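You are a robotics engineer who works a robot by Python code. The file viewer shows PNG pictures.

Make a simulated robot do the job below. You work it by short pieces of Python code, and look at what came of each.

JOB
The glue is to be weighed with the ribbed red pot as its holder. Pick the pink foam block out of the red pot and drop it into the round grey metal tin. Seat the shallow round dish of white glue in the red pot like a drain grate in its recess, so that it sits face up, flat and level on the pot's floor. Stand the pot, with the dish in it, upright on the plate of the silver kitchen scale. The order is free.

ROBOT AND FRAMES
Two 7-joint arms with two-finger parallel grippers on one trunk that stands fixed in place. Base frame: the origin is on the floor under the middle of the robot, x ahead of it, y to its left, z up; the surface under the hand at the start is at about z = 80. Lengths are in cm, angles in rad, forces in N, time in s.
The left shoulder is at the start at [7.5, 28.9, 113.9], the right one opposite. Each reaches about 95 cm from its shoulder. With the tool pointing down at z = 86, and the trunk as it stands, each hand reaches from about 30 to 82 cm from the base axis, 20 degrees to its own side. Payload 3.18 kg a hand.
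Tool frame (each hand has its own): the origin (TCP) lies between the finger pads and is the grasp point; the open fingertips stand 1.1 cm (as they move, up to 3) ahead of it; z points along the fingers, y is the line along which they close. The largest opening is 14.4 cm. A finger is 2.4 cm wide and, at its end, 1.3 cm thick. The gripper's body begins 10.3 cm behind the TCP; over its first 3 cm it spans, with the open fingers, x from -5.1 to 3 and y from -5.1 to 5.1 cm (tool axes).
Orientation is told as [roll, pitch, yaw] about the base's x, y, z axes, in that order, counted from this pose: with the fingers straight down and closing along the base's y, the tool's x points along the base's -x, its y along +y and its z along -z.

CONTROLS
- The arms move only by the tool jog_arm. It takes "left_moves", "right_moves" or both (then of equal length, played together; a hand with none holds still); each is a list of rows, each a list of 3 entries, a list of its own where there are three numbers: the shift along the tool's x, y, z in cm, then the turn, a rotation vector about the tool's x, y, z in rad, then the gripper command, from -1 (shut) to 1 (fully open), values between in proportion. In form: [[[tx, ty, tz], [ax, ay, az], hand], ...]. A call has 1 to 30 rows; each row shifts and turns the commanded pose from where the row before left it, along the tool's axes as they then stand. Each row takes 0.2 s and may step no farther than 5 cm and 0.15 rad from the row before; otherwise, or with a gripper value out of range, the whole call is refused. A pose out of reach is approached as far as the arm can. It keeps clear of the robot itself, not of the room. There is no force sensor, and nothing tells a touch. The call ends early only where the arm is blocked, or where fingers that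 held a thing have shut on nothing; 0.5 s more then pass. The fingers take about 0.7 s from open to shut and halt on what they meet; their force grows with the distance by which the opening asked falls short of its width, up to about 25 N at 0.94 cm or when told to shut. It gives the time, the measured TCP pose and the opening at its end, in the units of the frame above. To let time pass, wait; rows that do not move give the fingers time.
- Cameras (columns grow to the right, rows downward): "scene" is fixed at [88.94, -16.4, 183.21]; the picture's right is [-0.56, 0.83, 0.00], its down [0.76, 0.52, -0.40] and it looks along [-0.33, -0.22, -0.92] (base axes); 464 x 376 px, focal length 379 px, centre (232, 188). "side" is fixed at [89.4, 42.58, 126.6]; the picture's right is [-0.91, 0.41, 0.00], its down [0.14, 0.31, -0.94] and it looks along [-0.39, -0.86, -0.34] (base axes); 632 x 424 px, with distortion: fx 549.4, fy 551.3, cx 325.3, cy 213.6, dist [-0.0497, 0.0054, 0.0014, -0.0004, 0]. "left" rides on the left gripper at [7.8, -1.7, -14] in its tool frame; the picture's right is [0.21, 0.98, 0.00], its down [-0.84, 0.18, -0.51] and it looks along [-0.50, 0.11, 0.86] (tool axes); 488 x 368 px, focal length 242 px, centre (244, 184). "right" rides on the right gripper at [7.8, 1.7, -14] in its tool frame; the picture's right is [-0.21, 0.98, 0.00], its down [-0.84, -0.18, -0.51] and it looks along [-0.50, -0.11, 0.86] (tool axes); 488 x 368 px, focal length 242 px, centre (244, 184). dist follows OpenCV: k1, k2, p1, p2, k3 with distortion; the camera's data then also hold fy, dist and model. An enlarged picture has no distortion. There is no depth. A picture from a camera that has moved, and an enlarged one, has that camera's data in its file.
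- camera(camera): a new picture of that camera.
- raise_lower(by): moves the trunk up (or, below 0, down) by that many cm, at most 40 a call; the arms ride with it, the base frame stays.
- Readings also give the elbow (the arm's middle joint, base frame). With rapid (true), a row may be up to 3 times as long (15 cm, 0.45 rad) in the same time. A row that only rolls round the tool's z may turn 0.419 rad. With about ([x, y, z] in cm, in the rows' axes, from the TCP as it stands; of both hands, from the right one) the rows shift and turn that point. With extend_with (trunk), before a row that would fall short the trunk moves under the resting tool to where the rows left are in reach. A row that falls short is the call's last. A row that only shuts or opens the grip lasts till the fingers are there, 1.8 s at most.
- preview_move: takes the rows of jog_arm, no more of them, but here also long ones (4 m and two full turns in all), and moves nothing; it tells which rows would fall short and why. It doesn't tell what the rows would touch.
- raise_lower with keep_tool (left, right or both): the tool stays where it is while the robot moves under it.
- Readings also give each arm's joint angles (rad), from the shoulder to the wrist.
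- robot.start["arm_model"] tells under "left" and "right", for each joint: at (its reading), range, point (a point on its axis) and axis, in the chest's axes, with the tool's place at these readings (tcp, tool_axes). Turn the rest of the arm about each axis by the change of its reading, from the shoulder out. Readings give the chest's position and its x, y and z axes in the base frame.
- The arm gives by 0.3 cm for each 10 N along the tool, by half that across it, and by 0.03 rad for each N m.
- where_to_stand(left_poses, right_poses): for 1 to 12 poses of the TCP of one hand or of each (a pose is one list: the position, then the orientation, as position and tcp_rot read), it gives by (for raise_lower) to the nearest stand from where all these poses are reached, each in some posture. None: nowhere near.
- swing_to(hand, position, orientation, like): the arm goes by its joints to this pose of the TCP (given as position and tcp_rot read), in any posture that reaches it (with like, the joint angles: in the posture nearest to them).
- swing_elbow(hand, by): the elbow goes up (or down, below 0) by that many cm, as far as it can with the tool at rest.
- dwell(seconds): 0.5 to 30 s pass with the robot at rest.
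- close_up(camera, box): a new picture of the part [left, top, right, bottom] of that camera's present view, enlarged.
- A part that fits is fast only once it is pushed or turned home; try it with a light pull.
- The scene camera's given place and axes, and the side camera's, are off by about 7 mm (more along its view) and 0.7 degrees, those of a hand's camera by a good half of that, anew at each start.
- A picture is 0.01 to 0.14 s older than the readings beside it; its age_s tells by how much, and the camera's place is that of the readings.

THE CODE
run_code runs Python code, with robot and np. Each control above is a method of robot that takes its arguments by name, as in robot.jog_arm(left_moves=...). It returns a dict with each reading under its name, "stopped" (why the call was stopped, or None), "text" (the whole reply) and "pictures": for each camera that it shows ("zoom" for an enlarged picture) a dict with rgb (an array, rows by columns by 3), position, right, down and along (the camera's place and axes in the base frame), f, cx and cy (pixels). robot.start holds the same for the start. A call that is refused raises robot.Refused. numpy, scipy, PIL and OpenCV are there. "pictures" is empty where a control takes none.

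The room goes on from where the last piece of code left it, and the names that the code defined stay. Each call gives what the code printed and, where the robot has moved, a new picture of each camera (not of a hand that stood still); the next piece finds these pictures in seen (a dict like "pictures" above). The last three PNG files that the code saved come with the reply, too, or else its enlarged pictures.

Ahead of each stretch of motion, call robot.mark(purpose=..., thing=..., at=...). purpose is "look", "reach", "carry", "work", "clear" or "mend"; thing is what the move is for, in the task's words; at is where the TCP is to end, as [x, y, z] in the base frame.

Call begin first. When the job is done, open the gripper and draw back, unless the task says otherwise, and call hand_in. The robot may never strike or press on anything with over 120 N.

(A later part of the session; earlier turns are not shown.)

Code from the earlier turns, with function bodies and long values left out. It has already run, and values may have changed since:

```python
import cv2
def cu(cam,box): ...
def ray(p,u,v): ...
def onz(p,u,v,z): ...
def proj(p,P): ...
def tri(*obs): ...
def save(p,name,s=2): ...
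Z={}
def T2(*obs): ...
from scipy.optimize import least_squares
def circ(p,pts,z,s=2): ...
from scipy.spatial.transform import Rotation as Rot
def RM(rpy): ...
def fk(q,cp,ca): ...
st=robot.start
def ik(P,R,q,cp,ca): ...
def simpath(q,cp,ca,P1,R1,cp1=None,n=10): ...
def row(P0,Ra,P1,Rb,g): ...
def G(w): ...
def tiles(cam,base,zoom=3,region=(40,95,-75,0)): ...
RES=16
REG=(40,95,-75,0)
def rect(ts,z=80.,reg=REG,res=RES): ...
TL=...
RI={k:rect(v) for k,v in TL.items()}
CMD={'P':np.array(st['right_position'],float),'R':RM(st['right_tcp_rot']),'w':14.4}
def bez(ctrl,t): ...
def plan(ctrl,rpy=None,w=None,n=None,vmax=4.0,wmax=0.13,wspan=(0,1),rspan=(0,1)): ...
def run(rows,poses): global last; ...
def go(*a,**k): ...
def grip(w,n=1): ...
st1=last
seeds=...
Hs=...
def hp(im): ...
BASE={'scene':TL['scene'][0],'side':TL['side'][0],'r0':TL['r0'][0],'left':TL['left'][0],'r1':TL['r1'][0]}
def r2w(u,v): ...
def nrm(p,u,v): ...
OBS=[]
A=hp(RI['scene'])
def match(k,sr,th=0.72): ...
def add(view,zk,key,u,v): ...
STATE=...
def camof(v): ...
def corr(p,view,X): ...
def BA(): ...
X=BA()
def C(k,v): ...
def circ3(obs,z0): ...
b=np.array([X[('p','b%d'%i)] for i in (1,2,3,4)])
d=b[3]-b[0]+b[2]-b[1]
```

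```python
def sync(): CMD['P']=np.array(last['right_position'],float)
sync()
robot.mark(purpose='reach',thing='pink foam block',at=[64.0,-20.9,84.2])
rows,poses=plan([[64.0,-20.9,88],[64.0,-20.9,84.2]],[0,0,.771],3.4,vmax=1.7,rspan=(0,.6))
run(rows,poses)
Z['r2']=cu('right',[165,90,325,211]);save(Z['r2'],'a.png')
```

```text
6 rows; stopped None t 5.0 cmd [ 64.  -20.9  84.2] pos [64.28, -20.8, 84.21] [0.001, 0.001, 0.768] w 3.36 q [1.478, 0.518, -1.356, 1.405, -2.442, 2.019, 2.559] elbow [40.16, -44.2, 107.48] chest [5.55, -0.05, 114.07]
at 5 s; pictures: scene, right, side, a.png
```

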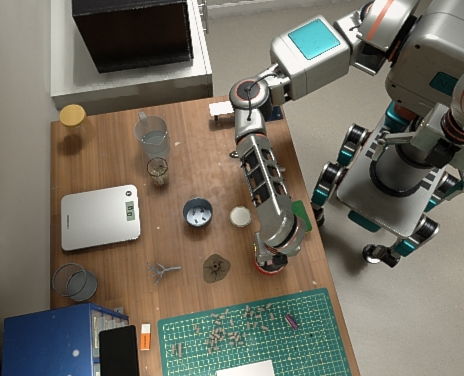

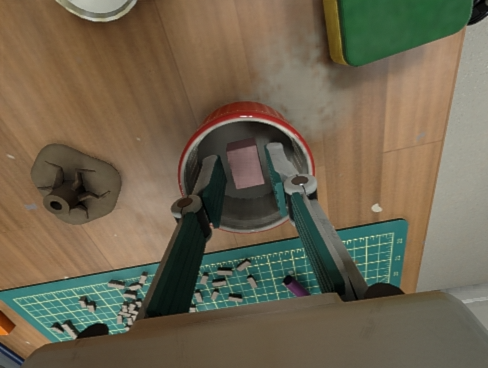

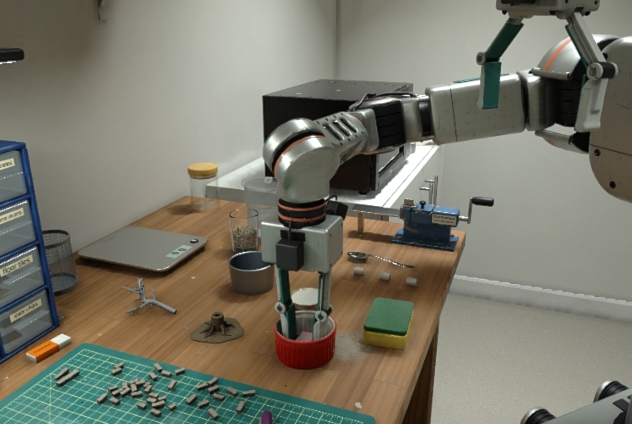

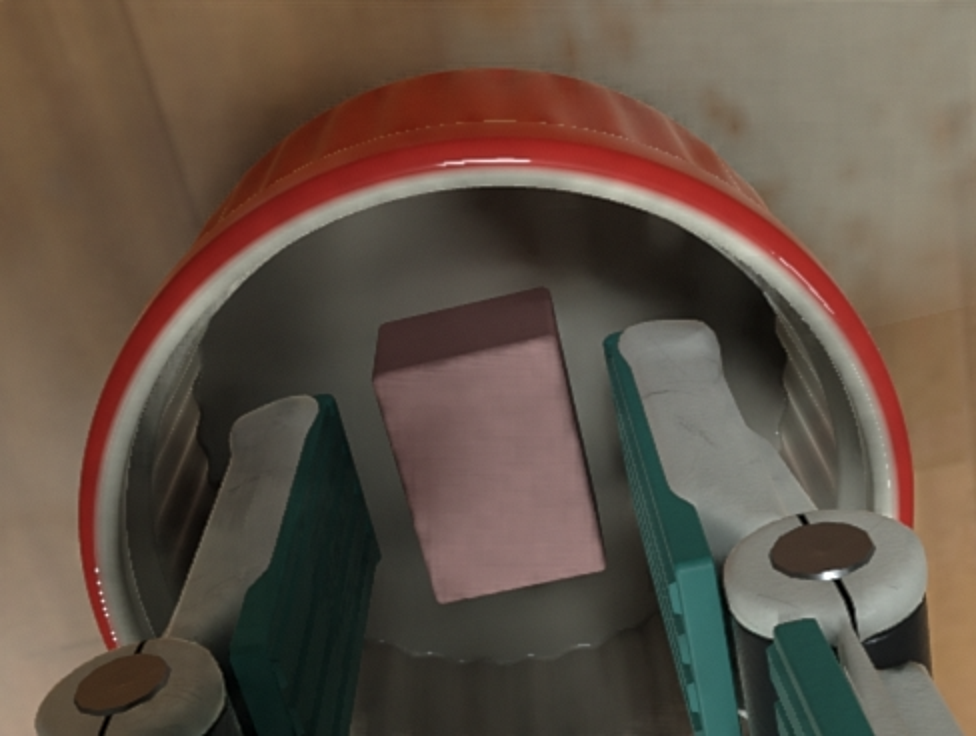

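```python
st2=last
STATE['r2']=(np.array(st2['right_position']),RM(st2['right_tcp_rot']),3.36);BASE['r2']=Z['r2']
print(2*proj(C('r2','r2'),b))
for k,u,v in [('b1',372,378),('b2',556,333),('b3',606,570),('b4',440,604),('b2low',548,287)]: add('r2','r2',('p',k),u,v)
CMD['P']=np.array([64.2,-20.76,84.25])
robot.mark(purpose='reach',thing='pink foam block',at=list(CMD['P']))
grip(1.6)
```

```text
[[367.49 369.44]
 [549.45 329.41]
 [598.57 564.18]
 [432.62 596.55]]
1 rows; stopped None t 5.8 cmd [ 64.2  -20.76  84.25] pos [64.28, -20.82, 84.2] [0.001, 0.001, 0.768] w 2.24 q [1.478, 0.518, -1.356, 1.405, -2.442, 2.019, 2.56] elbow [40.16, -44.2, 107.48] chest [5.55, -0.05, 114.07]
at 6 s; pictures: scene, right, side
```

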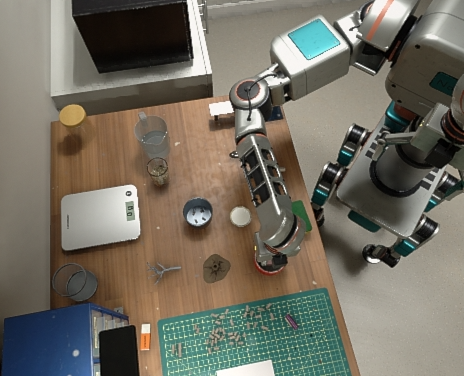

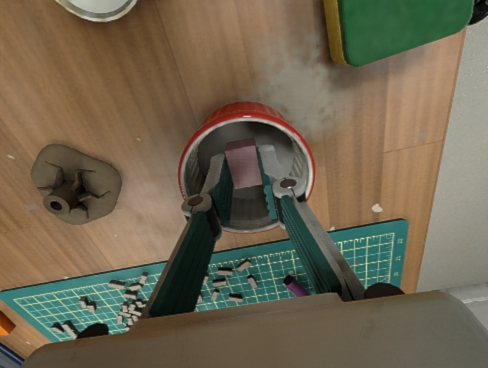

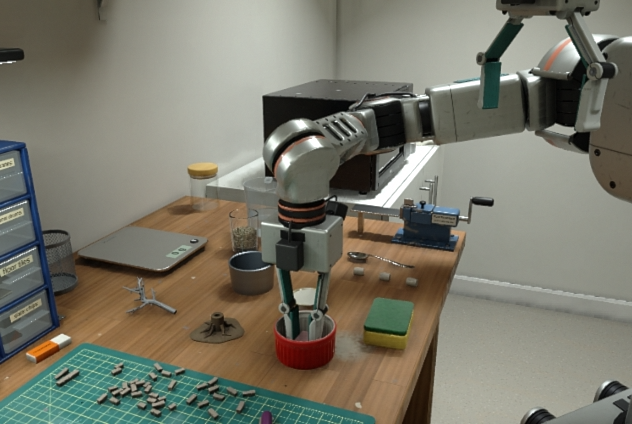

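```python
tinP=[64.85,-44.3,86.0]
rows,poses=plan([[64.2,-20.8,93],[64.2,-20.8,95],[64.2,-20.8,93],[*tinP[:2],93],[*tinP[:2],95],[*tinP[:2],93],tinP],vmax=3.2)
for p in poses: print(p[0])
robot.mark(purpose='carry',thing='pink foam block',at=tinP)
ok=all(p[0][2]>89 or min(np.hypot(*(p[0][:2]-[64,-20.9])),np.hypot(*(p[0][:2]-[64.7,-44.4])))<0.7 for p in poses)
print(ok)
if ok: run(rows,poses)
```

```text
[ 64.2  -20.76  85.32]
[ 64.2  -20.78  86.87]
[ 64.2  -20.83  88.84]
[ 64.21 -21.23  91.11]
[ 64.26 -23.11  92.77]
[ 64.34 -25.86  93.29]
[ 64.42 -28.79  93.47]
[ 64.5  -31.8   93.53]
[ 64.59 -34.81  93.53]
[ 64.67 -37.75  93.46]
[ 64.75 -40.55  93.24]
[ 64.81 -43.02  92.51]
[ 64.85 -44.15  90.58]
[ 64.85 -44.29  88.62]
[ 64.85 -44.3   87.07]
[ 64.85 -44.3   86.  ]
True
16 rows; stopped None t 9.5 cmd [ 64.85 -44.3   86.  ] pos [64.77, -44.28, 86.04] [-0.004, 0.001, 0.77] w 2.24 q [1.532, 0.88, -1.388, 1.309, -2.328, 1.958, 2.15] elbow [32.85, -55.14, 110.55] chest [5.55, -0.05, 114.07]
at 10 s; pictures: scene, right, side
```

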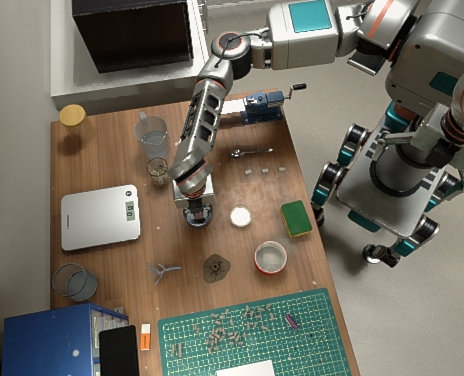

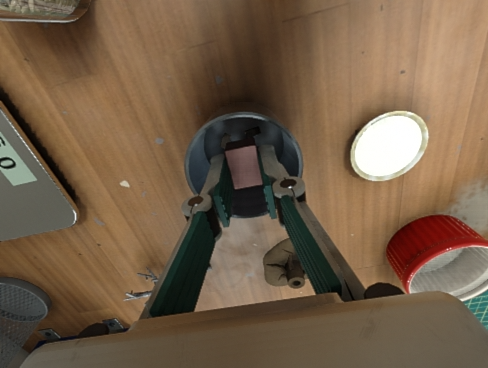

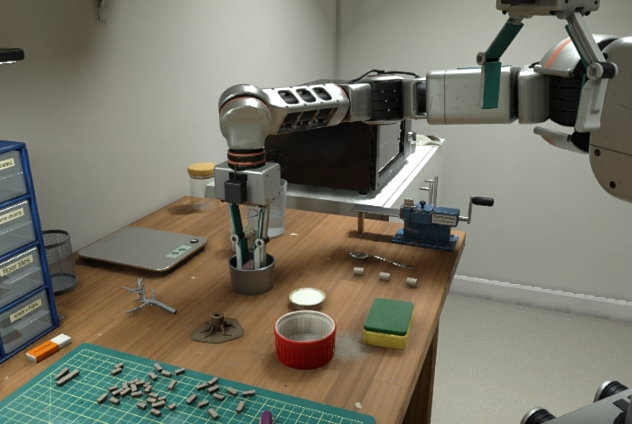

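```python
robot.mark(purpose='clear',thing='pink foam block',at=tinP)
grip(3.3)
st3=last
Z['r3_dish']=cu('right',[325,97,455,195]);Z['sc_pot2']=cu('scene',[232,227,309,289]);Z['r3_pot']=cu('right',[358,205,488,303])
STATE['r3']=(np.array(st3['right_position']),RM(st3['right_tcp_rot']),3.3);BASE['r3']=Z['r3_dish']
TL['r3']=tiles('right',robot.camera(camera='right')['pictures']['right'],2)
save(Z['r3_dish'],'a.png');save(Z['sc_pot2'],'b.png');save(Z['r3_pot'],'c.png')
```

```text
1 rows; stopped None t 10.3 cmd [ 64.85 -44.3   86.  ] pos [64.77, -44.28, 86.02] [0.003, 0.0, 0.769] w 3.31 q [1.532, 0.88, -1.386, 1.302, -2.323, 1.96, 2.143] elbow [32.74, -54.6, 110.26] chest [5.55, -0.05, 114.07]
at 10 s; pictures: scene, right, side, a.png, b.png, c.png
```

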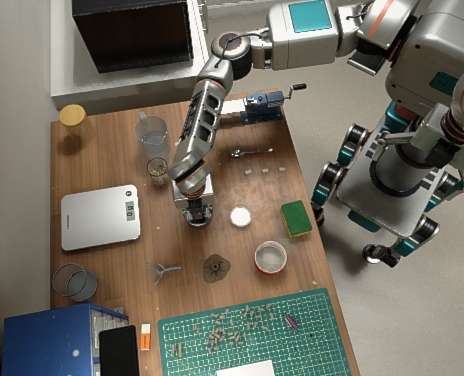

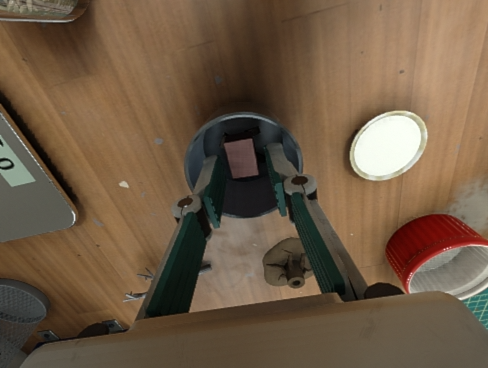

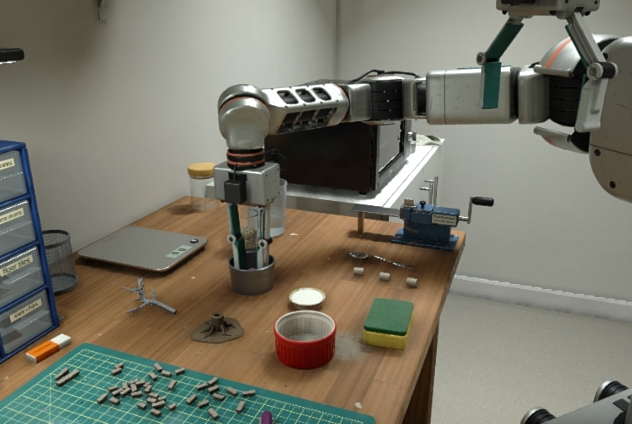

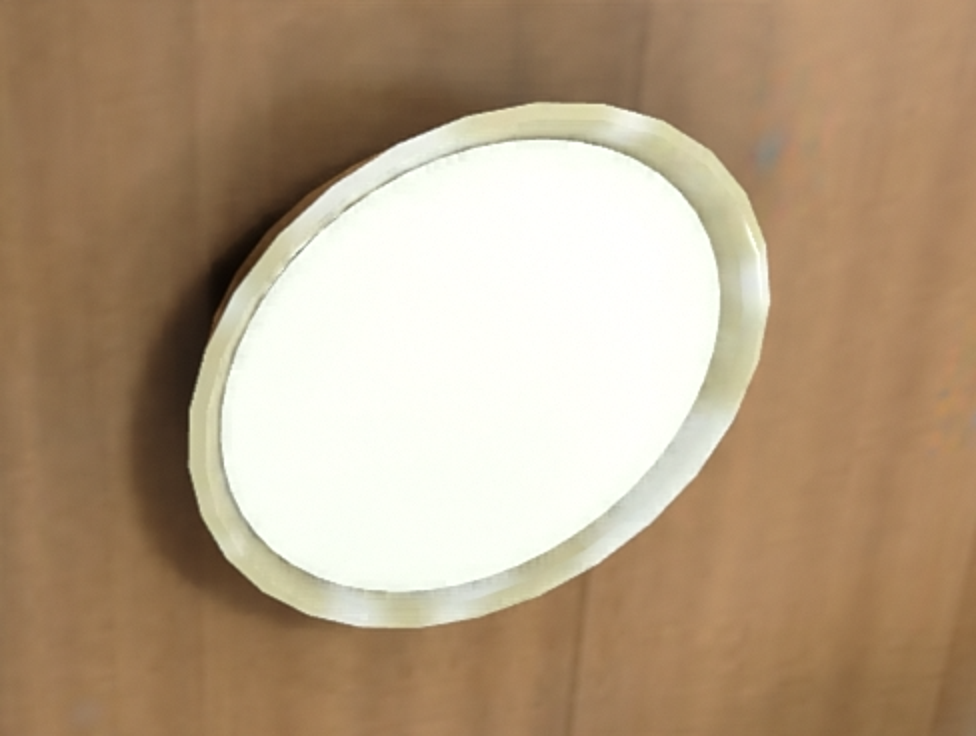

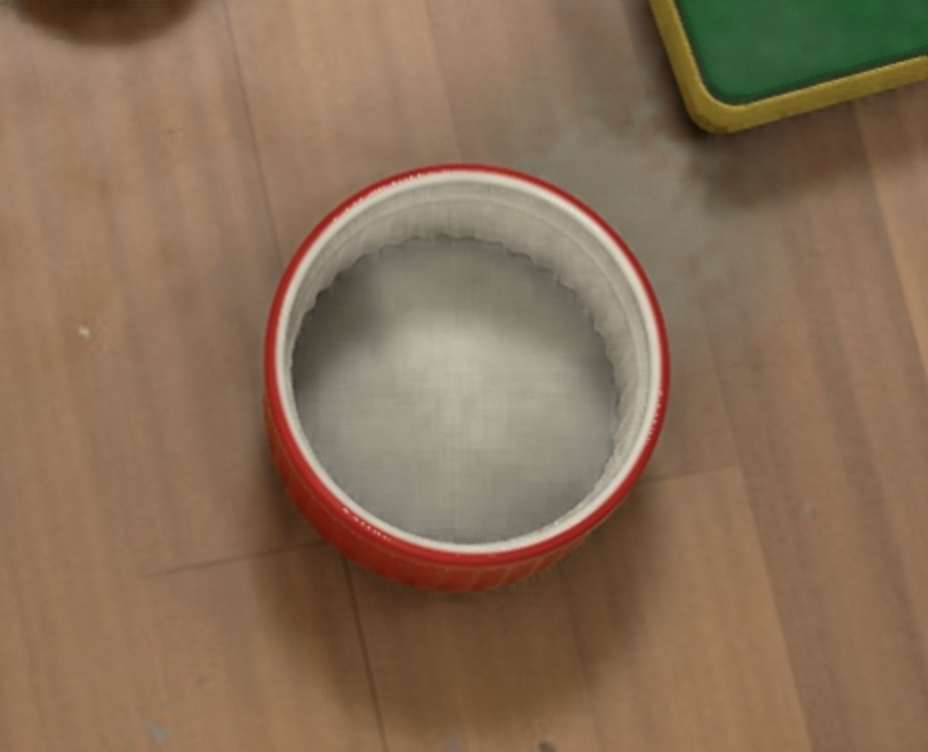

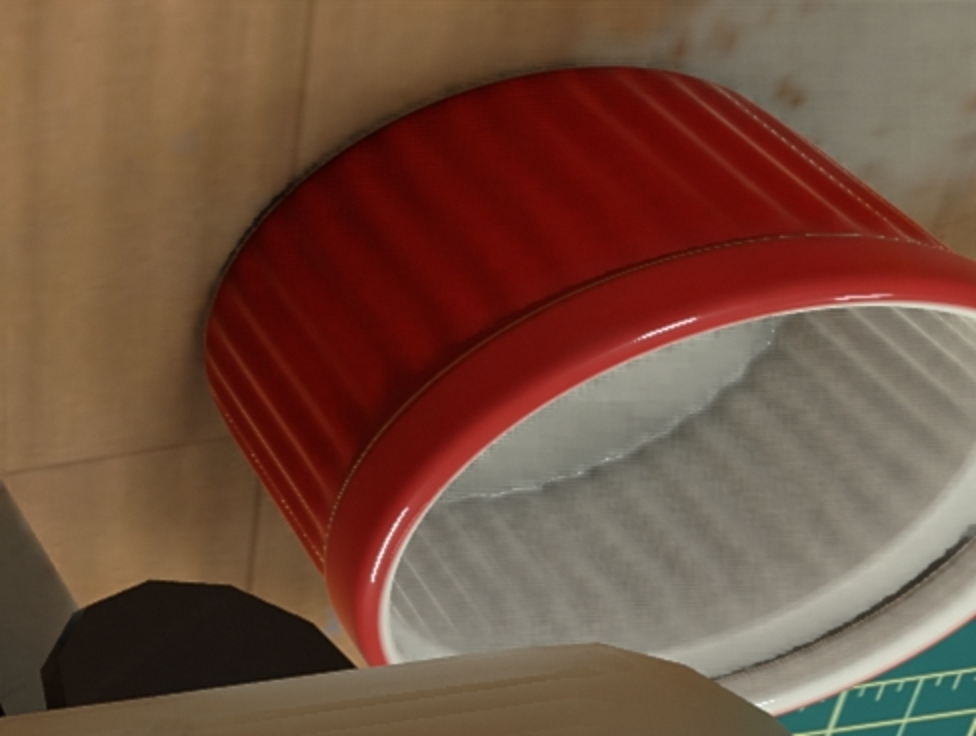

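```python
RI['r3']=rect(TL['r3']);match('r3',20,0.8)
X=BA()
V=[(539,102),(605,104),(665,122),(712,151),(747,195),(767,247),(770,305),(759,366),(736,424),(698,478),(651,526),(596,567),(537,598),(475,618),(414,629),(355,626),(303,614),(258,590),(222,557),(199,515),(188,465),(190,412),(204,357)]
dish,e=circ3([(C('sc_dish','scene'),[(627,405),(885,408),(755,284),(757,530)]),(C('r_dish','r0'),[(285,400),(686,345),(520,193),(450,561)]),(C('side_dish','side'),[(410,380),(845,378),(630,270),(620,484)]),(C('r3_dish','r3'),V[::3])],81.5)
print(dish,e)
c3,e=circ(C('r3_dish','r3'),V,dish[2]);print(c3,e)
ang=np.array([np.degrees(np.arctan2(*(onz(C('r3_dish','r3'),u/2,v/2,dish[2])[:2]-c3[:2])[::-1])) for u,v in V]);print(ang,ang%15)
```

```text
r3 [(4, -5.6, -5.2, 0.89), (6, -4.6, -0.3, 0.96), (7, -4.3, 1.3, 0.97), (8, -3.3, 3.9, 0.98), (9, -2.8, 4.9, 0.99), (10, -0.0, -0.3, 0.86), (15, -1.3, -1.2, 0.91), (19, -5.0, -6.0, 0.88), (21, -3.7, 8.5, 0.97)]
rms 0.40620481394186075 max 2.407088136686708
c_scene [-0.472  0.093 -1.341  0.005  0.004 -0.002]
c_side [-0.073  0.354 -0.34  -0.004 -0.002 -0.001]
c_left [-0.543 -0.082 -0.352  0.005 -0.001 -0.001]
c_right [-0.099 -0.076  0.043  0.004  0.002  0.011]
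s_r0 [ 0.032  0.035 -0.013  0.     0.    -0.   ]
tip_r0 [1.198]
s_left [-0.001  0.009  0.003 -0.     0.001  0.002]
tip_left [1.188]
s_r1 [ 0.012  0.003 -0.004 -0.001 -0.001  0.001]
tip_r1 [3.065]
s_r2 [ 0.005 -0.064 -0.03  -0.     0.    -0.001]
tip_r2 [494.069]
s_r3 [-0.074  0.007  0.05   0.    -0.     0.   ]
tip_r3 [-407.115]
zt [79.851]
g [1.197 1.29  1.439 6.095]
('p', 'b1') [ 63.669 -22.714  82.409]
('p', 'b2') [ 62.156 -21.203  82.415]
('p', 'b3') [ 64.41  -19.015  82.42 ]
('p', 'b4') [ 65.912 -20.507  82.366]
('p', 'b2low') [ 62.174 -21.184  80.695]
('p', 'b3low') [ 64.392 -18.996  80.728]
('p', 'd1') [ 73.587 -64.372  81.69 ]
('p', 'd3') [ 76.166 -58.462  81.701]
[ 58.17 -34.35  81.26   3.1 ] 0.06
[ 58.17 -34.35   3.11] 0.03
[-143.58 -156.25 -169.34  178.31  165.14  152.08  139.05  125.78  113.1
  100.47   87.79   74.8    61.9    48.73   35.65   22.25    9.52   -3.36
  -15.99  -28.32  -40.9   -53.03  -65.03] [ 6.42  8.75 10.66 13.31  0.14  2.08  4.05  5.78  8.1  10.47 12.79 14.8
  1.9   3.73  5.65  7.25  9.52 11.64 14.01  1.68  4.1   6.97  9.97]
at 10 s; pictures: none, as the robot has not moved
```

```python
dP=[58.17,-34.35,83.62]
rows,poses=plan([[*tinP[:2],92],[*tinP[:2],93],[*tinP[:2],92],[*dP[:2],92],[*dP[:2],93],[*dP[:2],90],dP],[0,0,1.197],8.0,vmax=2.6,wspan=(.22,.65),rspan=(.15,.75))
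for p in poses: print(p[0],round(p[2],1))
ok=all(p[0][2]>89 or (np.hypot(*(p[0][:2]-tinP[:2]))<0.3 and p[2]<3.5) or np.hypot(*(p[0][:2]-dP[:2]))<1 for p in poses)
robot.mark(purpose='reach',thing='shallow round dish of white glue',at=dP)
if ok:
    run(rows,poses)
    Z['r4']=cu('right',[145,75,345,226]);Z['side4']=cu('side',[255,265,360,335]);save(Z['r4'],'a.png');save(Z['side4'],'b.png')
```

```text
[ 64.85 -44.3   86.99] 3.3
[ 64.84 -44.29  88.52] 3.3
[ 64.75 -44.15  90.45] 3.3
[ 63.88 -42.85  91.91] 4.0
[ 62.5  -40.8   92.14] 5.2
[ 61.06 -38.65  92.05] 6.4
[ 59.63 -36.53  91.63] 7.6
[ 58.52 -34.87  90.27] 8.0
[ 58.21 -34.41  88.08] 8.0
[ 58.17 -34.35  86.14] 8.0
[ 58.17 -34.35  84.61] 8.0
[ 58.17 -34.35  83.62] 8.0
12 rows; stopped None t 13.4 cmd [ 58.17 -34.35  83.62] pos [58.03, -34.32, 83.74] [0.015, 0.0, 1.199] w 8.03 q [1.471, 0.902, -1.405, 1.681, -2.316, 1.932, 2.086] elbow [32.0, -55.26, 109.2] chest [5.48, 0.07, 114.1]
at 14 s; pictures: scene, right, side, a.png, b.png
```

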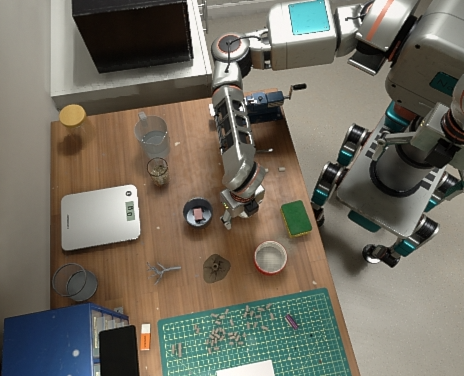

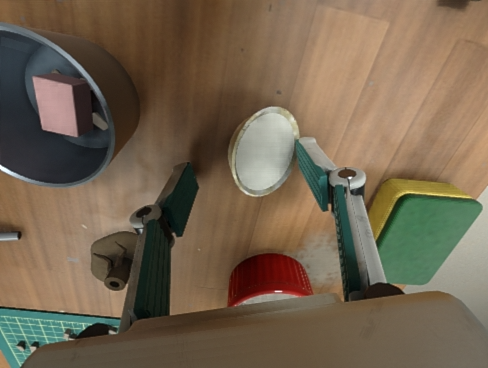

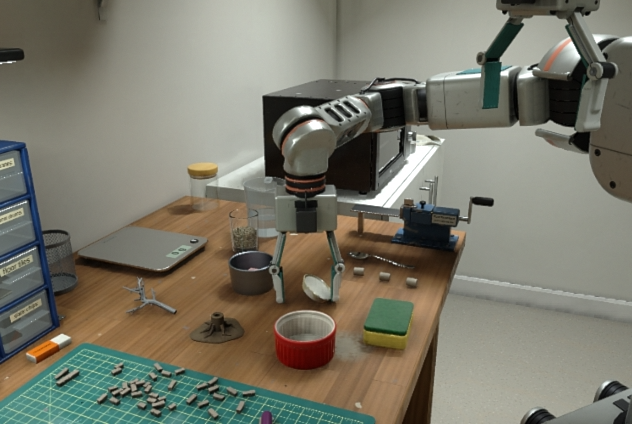

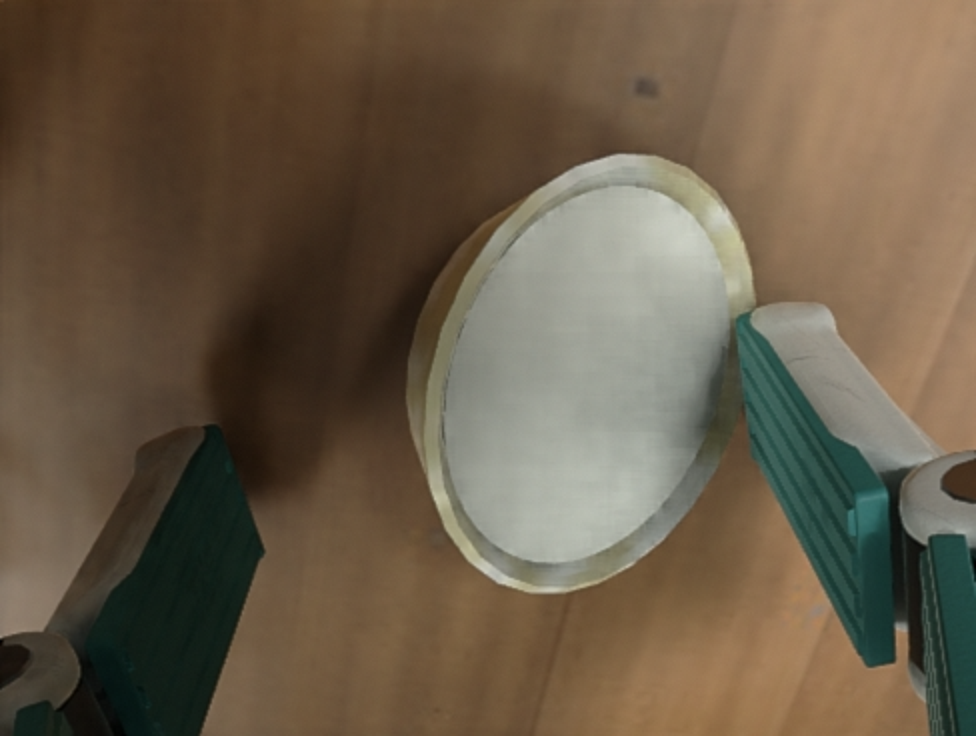

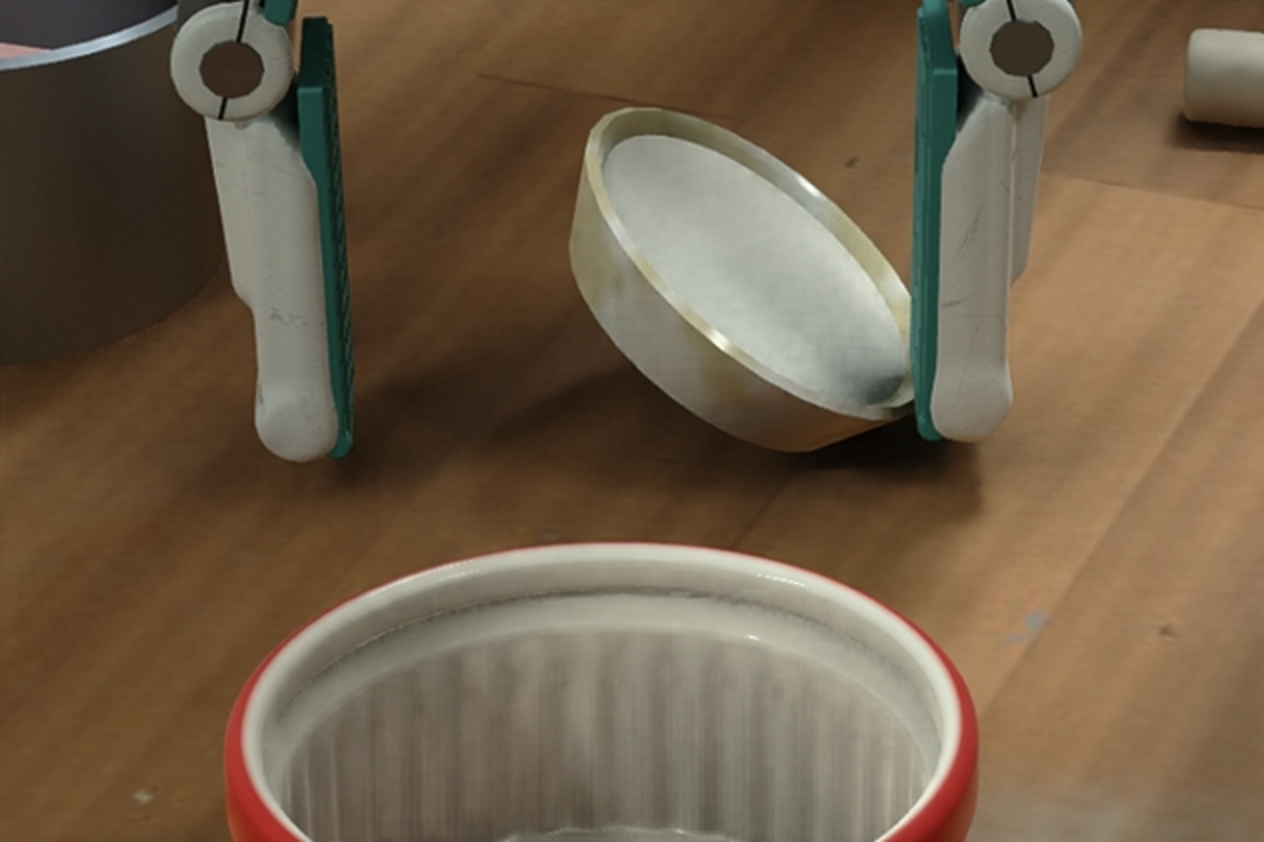

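```python
robot.mark(purpose='mend',thing='shallow round dish of white glue',at=[58.17,-34.35,84.7])
go([[58.17,-34.35,84.7]],n=4)
Z['r5']=cu('right',[145,75,345,226]);Z['side5']=cu('side',[255,265,360,335]);save(Z['r5'],'a.png');save(Z['side5'],'b.png')
```

```text
4 rows; stopped None t 15.2 cmd [ 58.17 -34.35  84.7 ] pos [58.15, -34.32, 84.73] [0.002, -0.001, 1.196] w 7.97 q [1.489, 0.909, -1.403, 1.693, -2.32, 1.943, 2.086] elbow [31.72, -55.82, 109.2] chest [5.51, -0.08, 114.03]
at 15 s; pictures: scene, right, side, a.png, b.png
```

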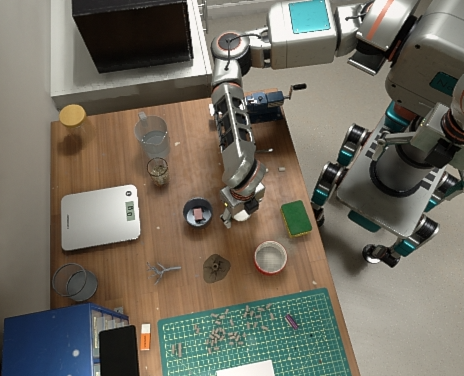

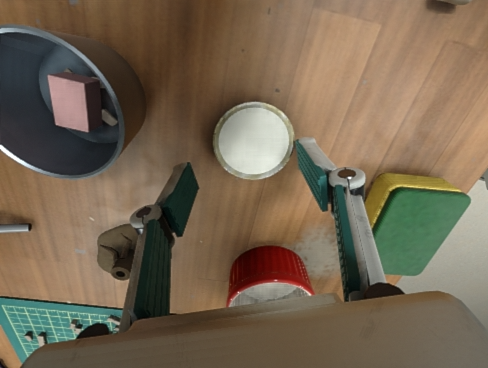

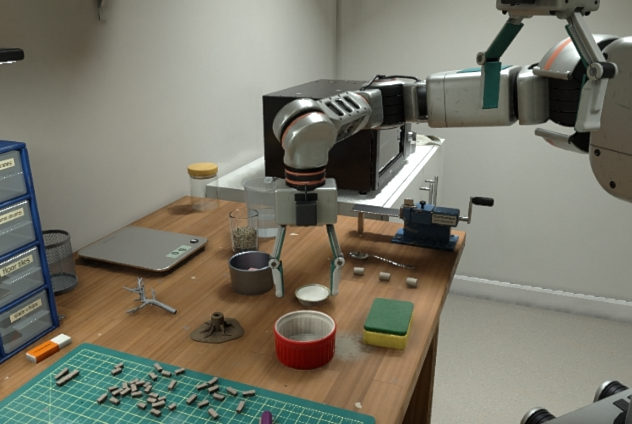

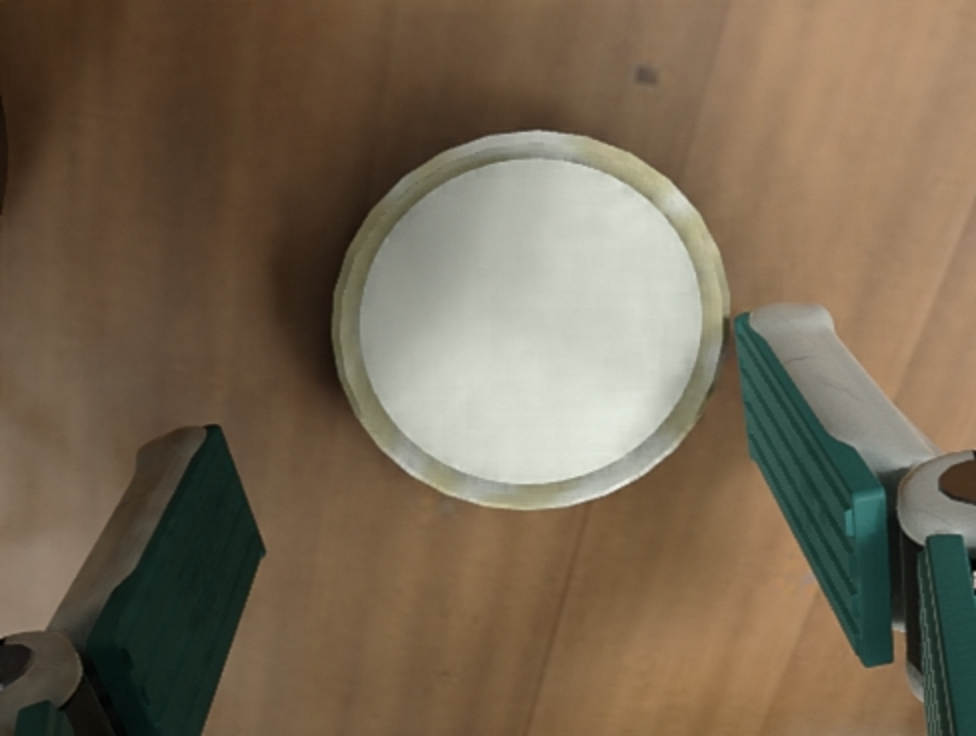

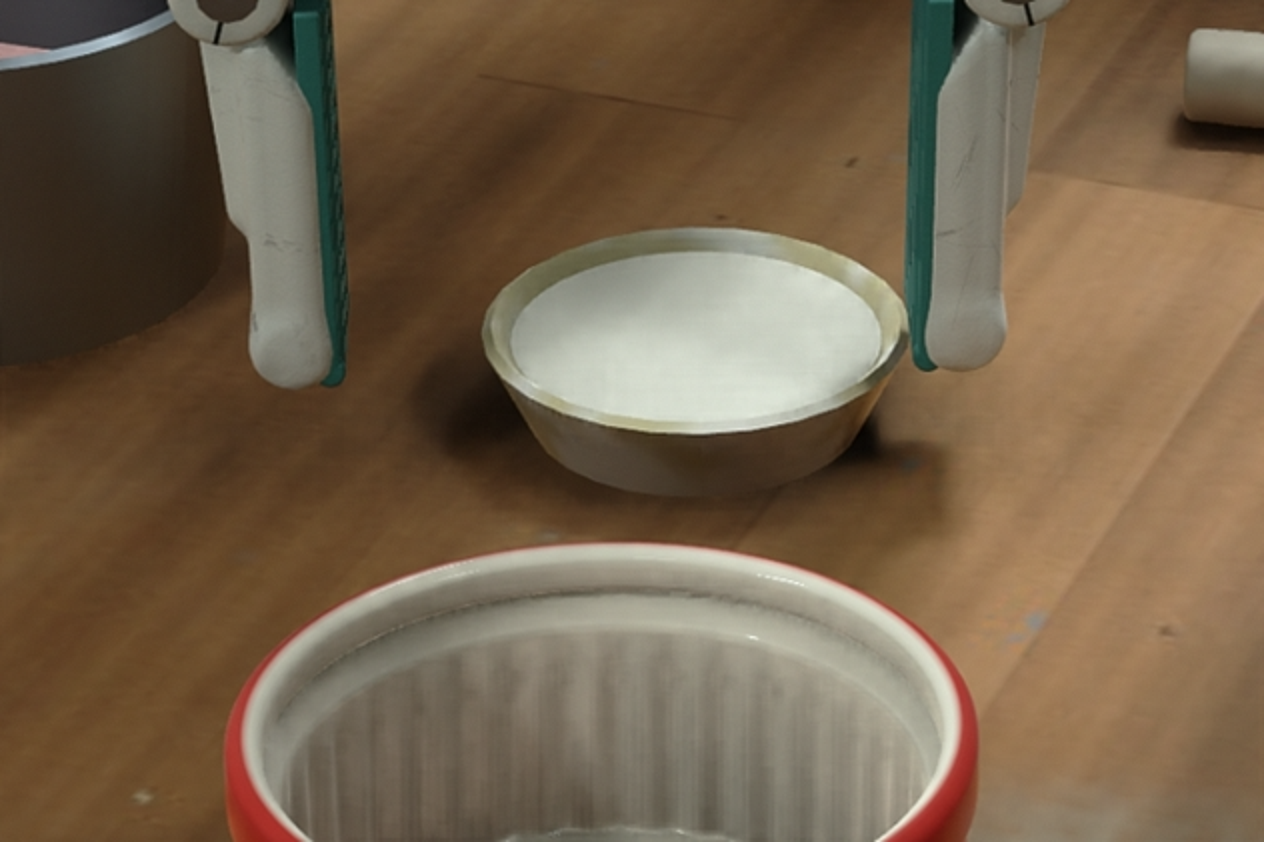

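```python
st5=last
STATE['r5']=(np.array(st5['right_position']),RM(st5['right_tcp_rot']),8.0);BASE['r5']=Z['r5']
for view,zk,key,u,v in [('r5','r5',('f','r5',1,-1),219,424),('r5','r5',('f','r5',-1,-1),267,552),('r5','r5',('f','r5',1,1),734,317),('side','side5',('f','r5',-1,-1),342,387),('side','side5',('f','r5',-1,1),917,371)]: add(view,zk,key,u,v)
TL['r5']=tiles('right',seen['right'],2);RI['r5']=rect(TL['r5']);match('r5',20,0.8)
Z['r5z']=cu('right',[195,96,313,185]);save(Z['r5z'],'a.png')
X=BA()
print(circ3([(C('r5','r5'),[(332,322),(730,300),(540,129),(530,510)]),(C('side5','side'),[(482,335),(908,330),(700,227),(690,434)])],81.3))
print(circ(C('r5','r5'),[(332,322),(730,300),(540,129),(530,510)],81.27))
```

```text
r5 [(10, 3.7, 1.2, 0.97), (15, 2.1, -0.5, 0.95), (17, 6.1, -3.3, 0.95)]
rms 0.4122521356483744 max 2.64666514940316
c_scene [-0.449  0.095 -1.348  0.005  0.004 -0.002]
c_side [-0.071  0.353 -0.338 -0.004 -0.002 -0.001]
c_left [-0.542 -0.077 -0.356  0.005 -0.001 -0.001]
c_right [-0.105 -0.071  0.032  0.004  0.002  0.011]
s_r0 [ 0.032  0.044 -0.015  0.     0.     0.   ]
tip_r0 [1.189]
s_left [-0.003  0.011  0.003 -0.     0.001  0.002]
tip_left [1.186]
s_r1 [ 0.009  0.012 -0.009 -0.    -0.001  0.001]
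tip_r1 [3.05]
s_r2 [-0.003 -0.057 -0.033 -0.     0.    -0.001]
tip_r2 [-359.142]
s_r3 [-0.083  0.014  0.044  0.    -0.     0.001]
tip_r3 [-694.093]
s_r5 [ 0.015 -0.029  0.014 -0.    -0.    -0.002]
tip_r5 [2.914]
zt [79.854]
g [1.2   1.293 1.438 6.095]
('p', 'b1') [ 63.667 -22.718  82.412]
('p', 'b2') [ 62.154 -21.207  82.419]
('p', 'b3') [ 64.409 -19.019  82.424]
('p', 'b4') [ 65.911 -20.512  82.37 ]
('p', 'b2low') [ 62.173 -21.189  80.697]
('p', 'b3low') [ 64.391 -19.     80.731]
('p', 'd1') [ 73.584 -64.382  81.694]
('p', 'd3') [ 76.163 -58.471  81.705]
(array([ 56.71, -35.22,  81.27,   3.11]), np.float64(0.08))
(array([ 56.67, -35.2 ,   3.1 ]), np.float64(0.01))
at 15 s; pictures: a.png
```

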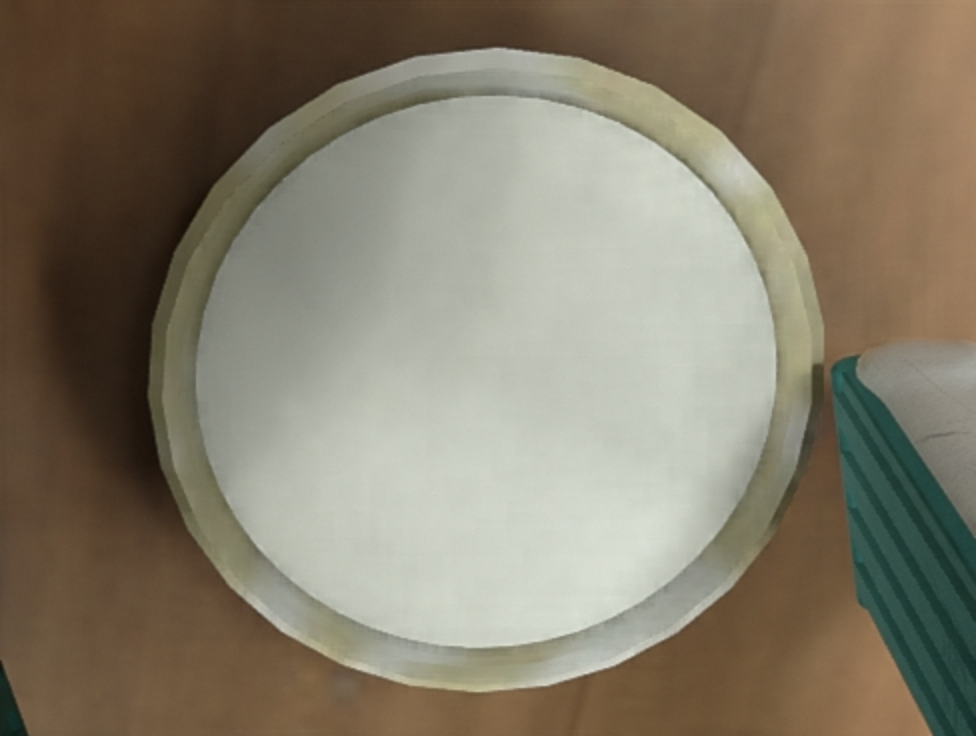

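```python
V=[(498,47),(575,56),(420,53),(807,254),(824,327),(149,397),(153,324),(175,253),(161,467),(212,186),(771,187)]
c3,e=circ(C('r5z','r5'),V,81.27);print(c3,e)
ang=np.array([np.arctan2(*(onz(C('r5z','r5'),u/2,v/2,81.27)[:2]-c3[:2])[::-1]) for u,v in V])
ph=np.angle(np.mean(np.exp(1j*28*ang)))/28;step=2*np.pi/28
yaw=ph+step/2-np.pi/2;yaw+=np.round((1.197-yaw)/step)*step;print(yaw,abs(np.mean(np.exp(1j*28*ang))))
dP=[56.69,-35.22,83.68]
robot.mark(purpose='mend',thing='shallow round dish of white glue',at=dP)
P0=CMD['P'].copy();rows=[];poses=[];P,R=P0,CMD['R']
for f,z in [(.3,84.7),(.7,84.7),(.95,84.65),(1,84.4),(1,84.0),(1,83.68)]:
    Pn=np.r_[P0[:2]+f*(np.array(dP[:2])-P0[:2]),z];Rn=RM([0,0,1.197+f*(yaw-1.197)])
    rows.append(row(P,R,Pn,Rn,G(8.0)));poses.append((Pn,Rn,8.0));P,R=Pn,Rn
run(rows,poses)
Z['r6']=cu('right',[145,75,345,226]);Z['side6']=cu('side',[255,265,360,335]);save(Z['r6'],'a.png');save(Z['side6'],'b.png')
```

```text
[ 56.67 -35.2    3.1 ] 0.01
1.3073694808252245 0.9818353169759673
6 rows; stopped None t 16.7 cmd [ 56.69 -35.22  83.68] pos [56.61, -35.26, 83.62] [0.003, -0.003, 1.302] w 7.97 q [1.47, 0.955, -1.412, 1.745, -2.311, 1.909, 2.004] elbow [30.42, -56.88, 108.94] chest [5.51, -0.08, 114.03]
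at 17 s; pictures: scene, right, side, a.png, b.png
```

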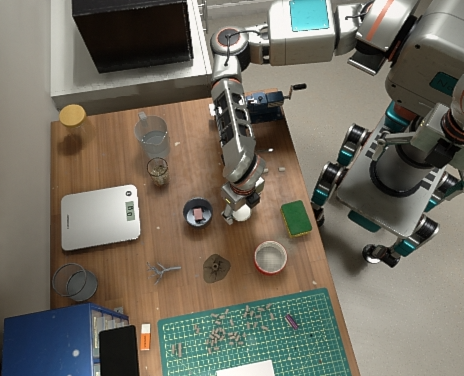

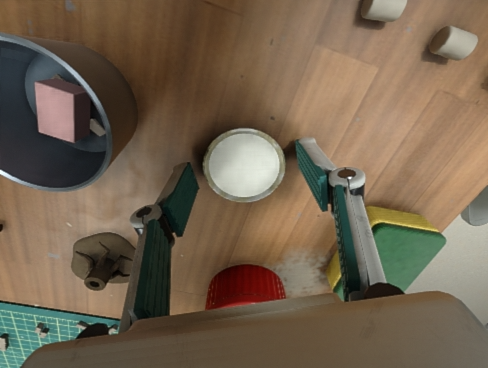

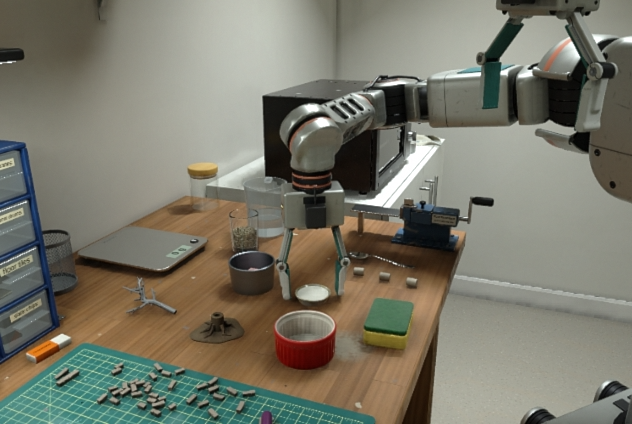

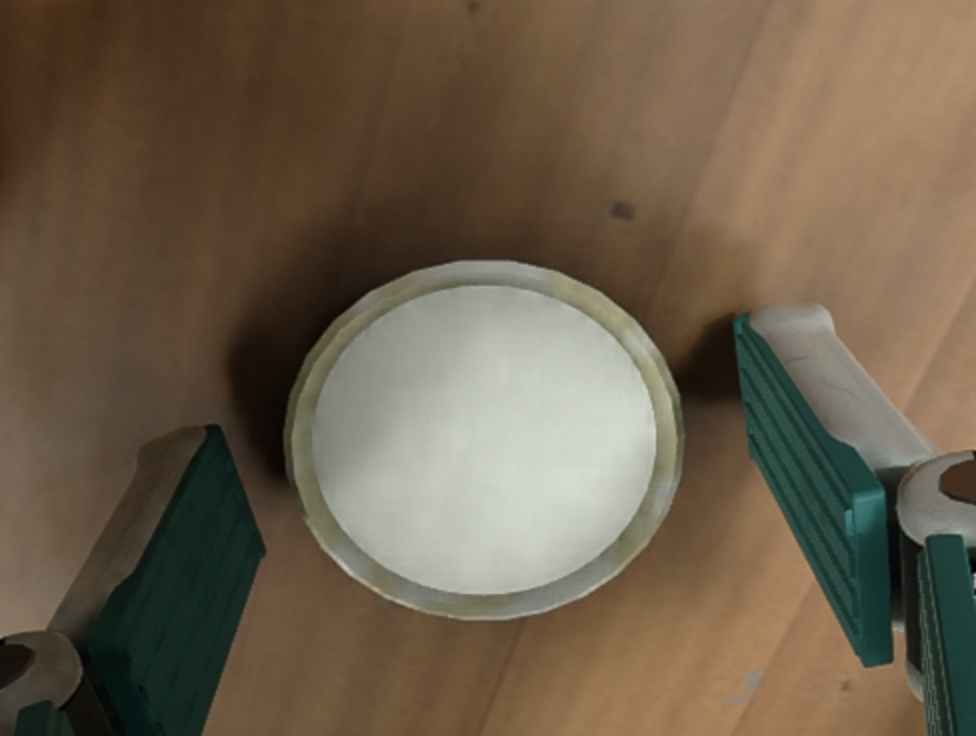

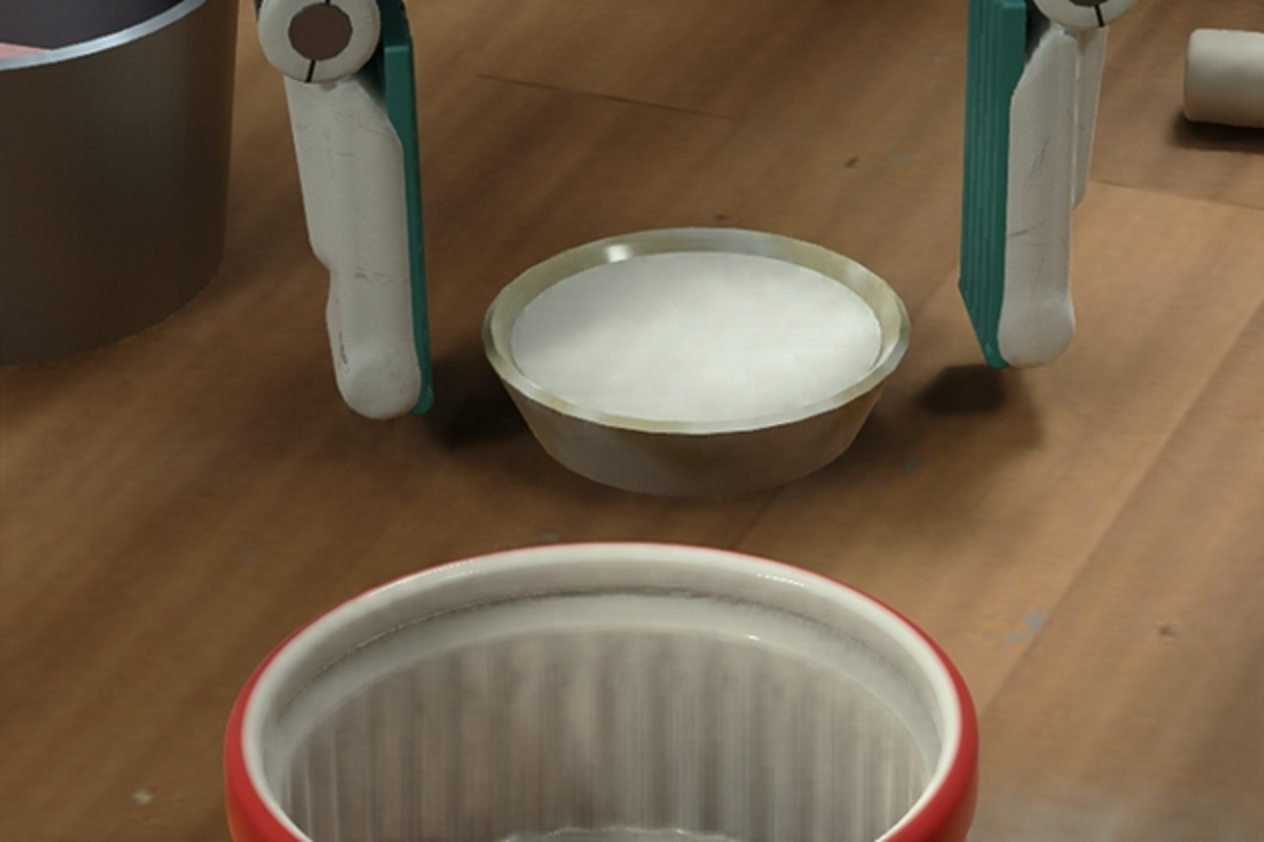

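```python
robot.mark(purpose='reach',thing='shallow round dish of white glue',at=dP)
grip(5.65)
Z['r7']=cu('right',[145,75,345,226]);Z['side7']=cu('side',[255,265,360,335]);save(Z['r7'],'a.png');save(Z['side7'],'b.png')
pot,e=circ3([(C('sc_pot','scene'),[(276,362),(661,365),(465,171),(470,553)]),(C('side_pot','side'),[(243,280),(961,275),(605,99),(600,476)]),(C('r1_pot','r1'),[(186,390),(759,375),(470,109),(480,651)]),(C('l_pot','left'),[(400,212),(677,435),(480,609)])],85);print(pot,e)
```

```text
1 rows; stopped None t 17.5 cmd [ 56.69 -35.22  83.68] pos [56.61, -35.26, 83.62] [0.003, -0.003, 1.302] w 6.17 q [1.47, 0.955, -1.412, 1.745, -2.311, 1.909, 2.004] elbow [30.42, -56.88, 108.94] chest [5.51, -0.08, 114.03]
[ 64.03 -20.86  84.54   4.26] 0.04
at 18 s; pictures: scene, right, side, a.png, b.png
```

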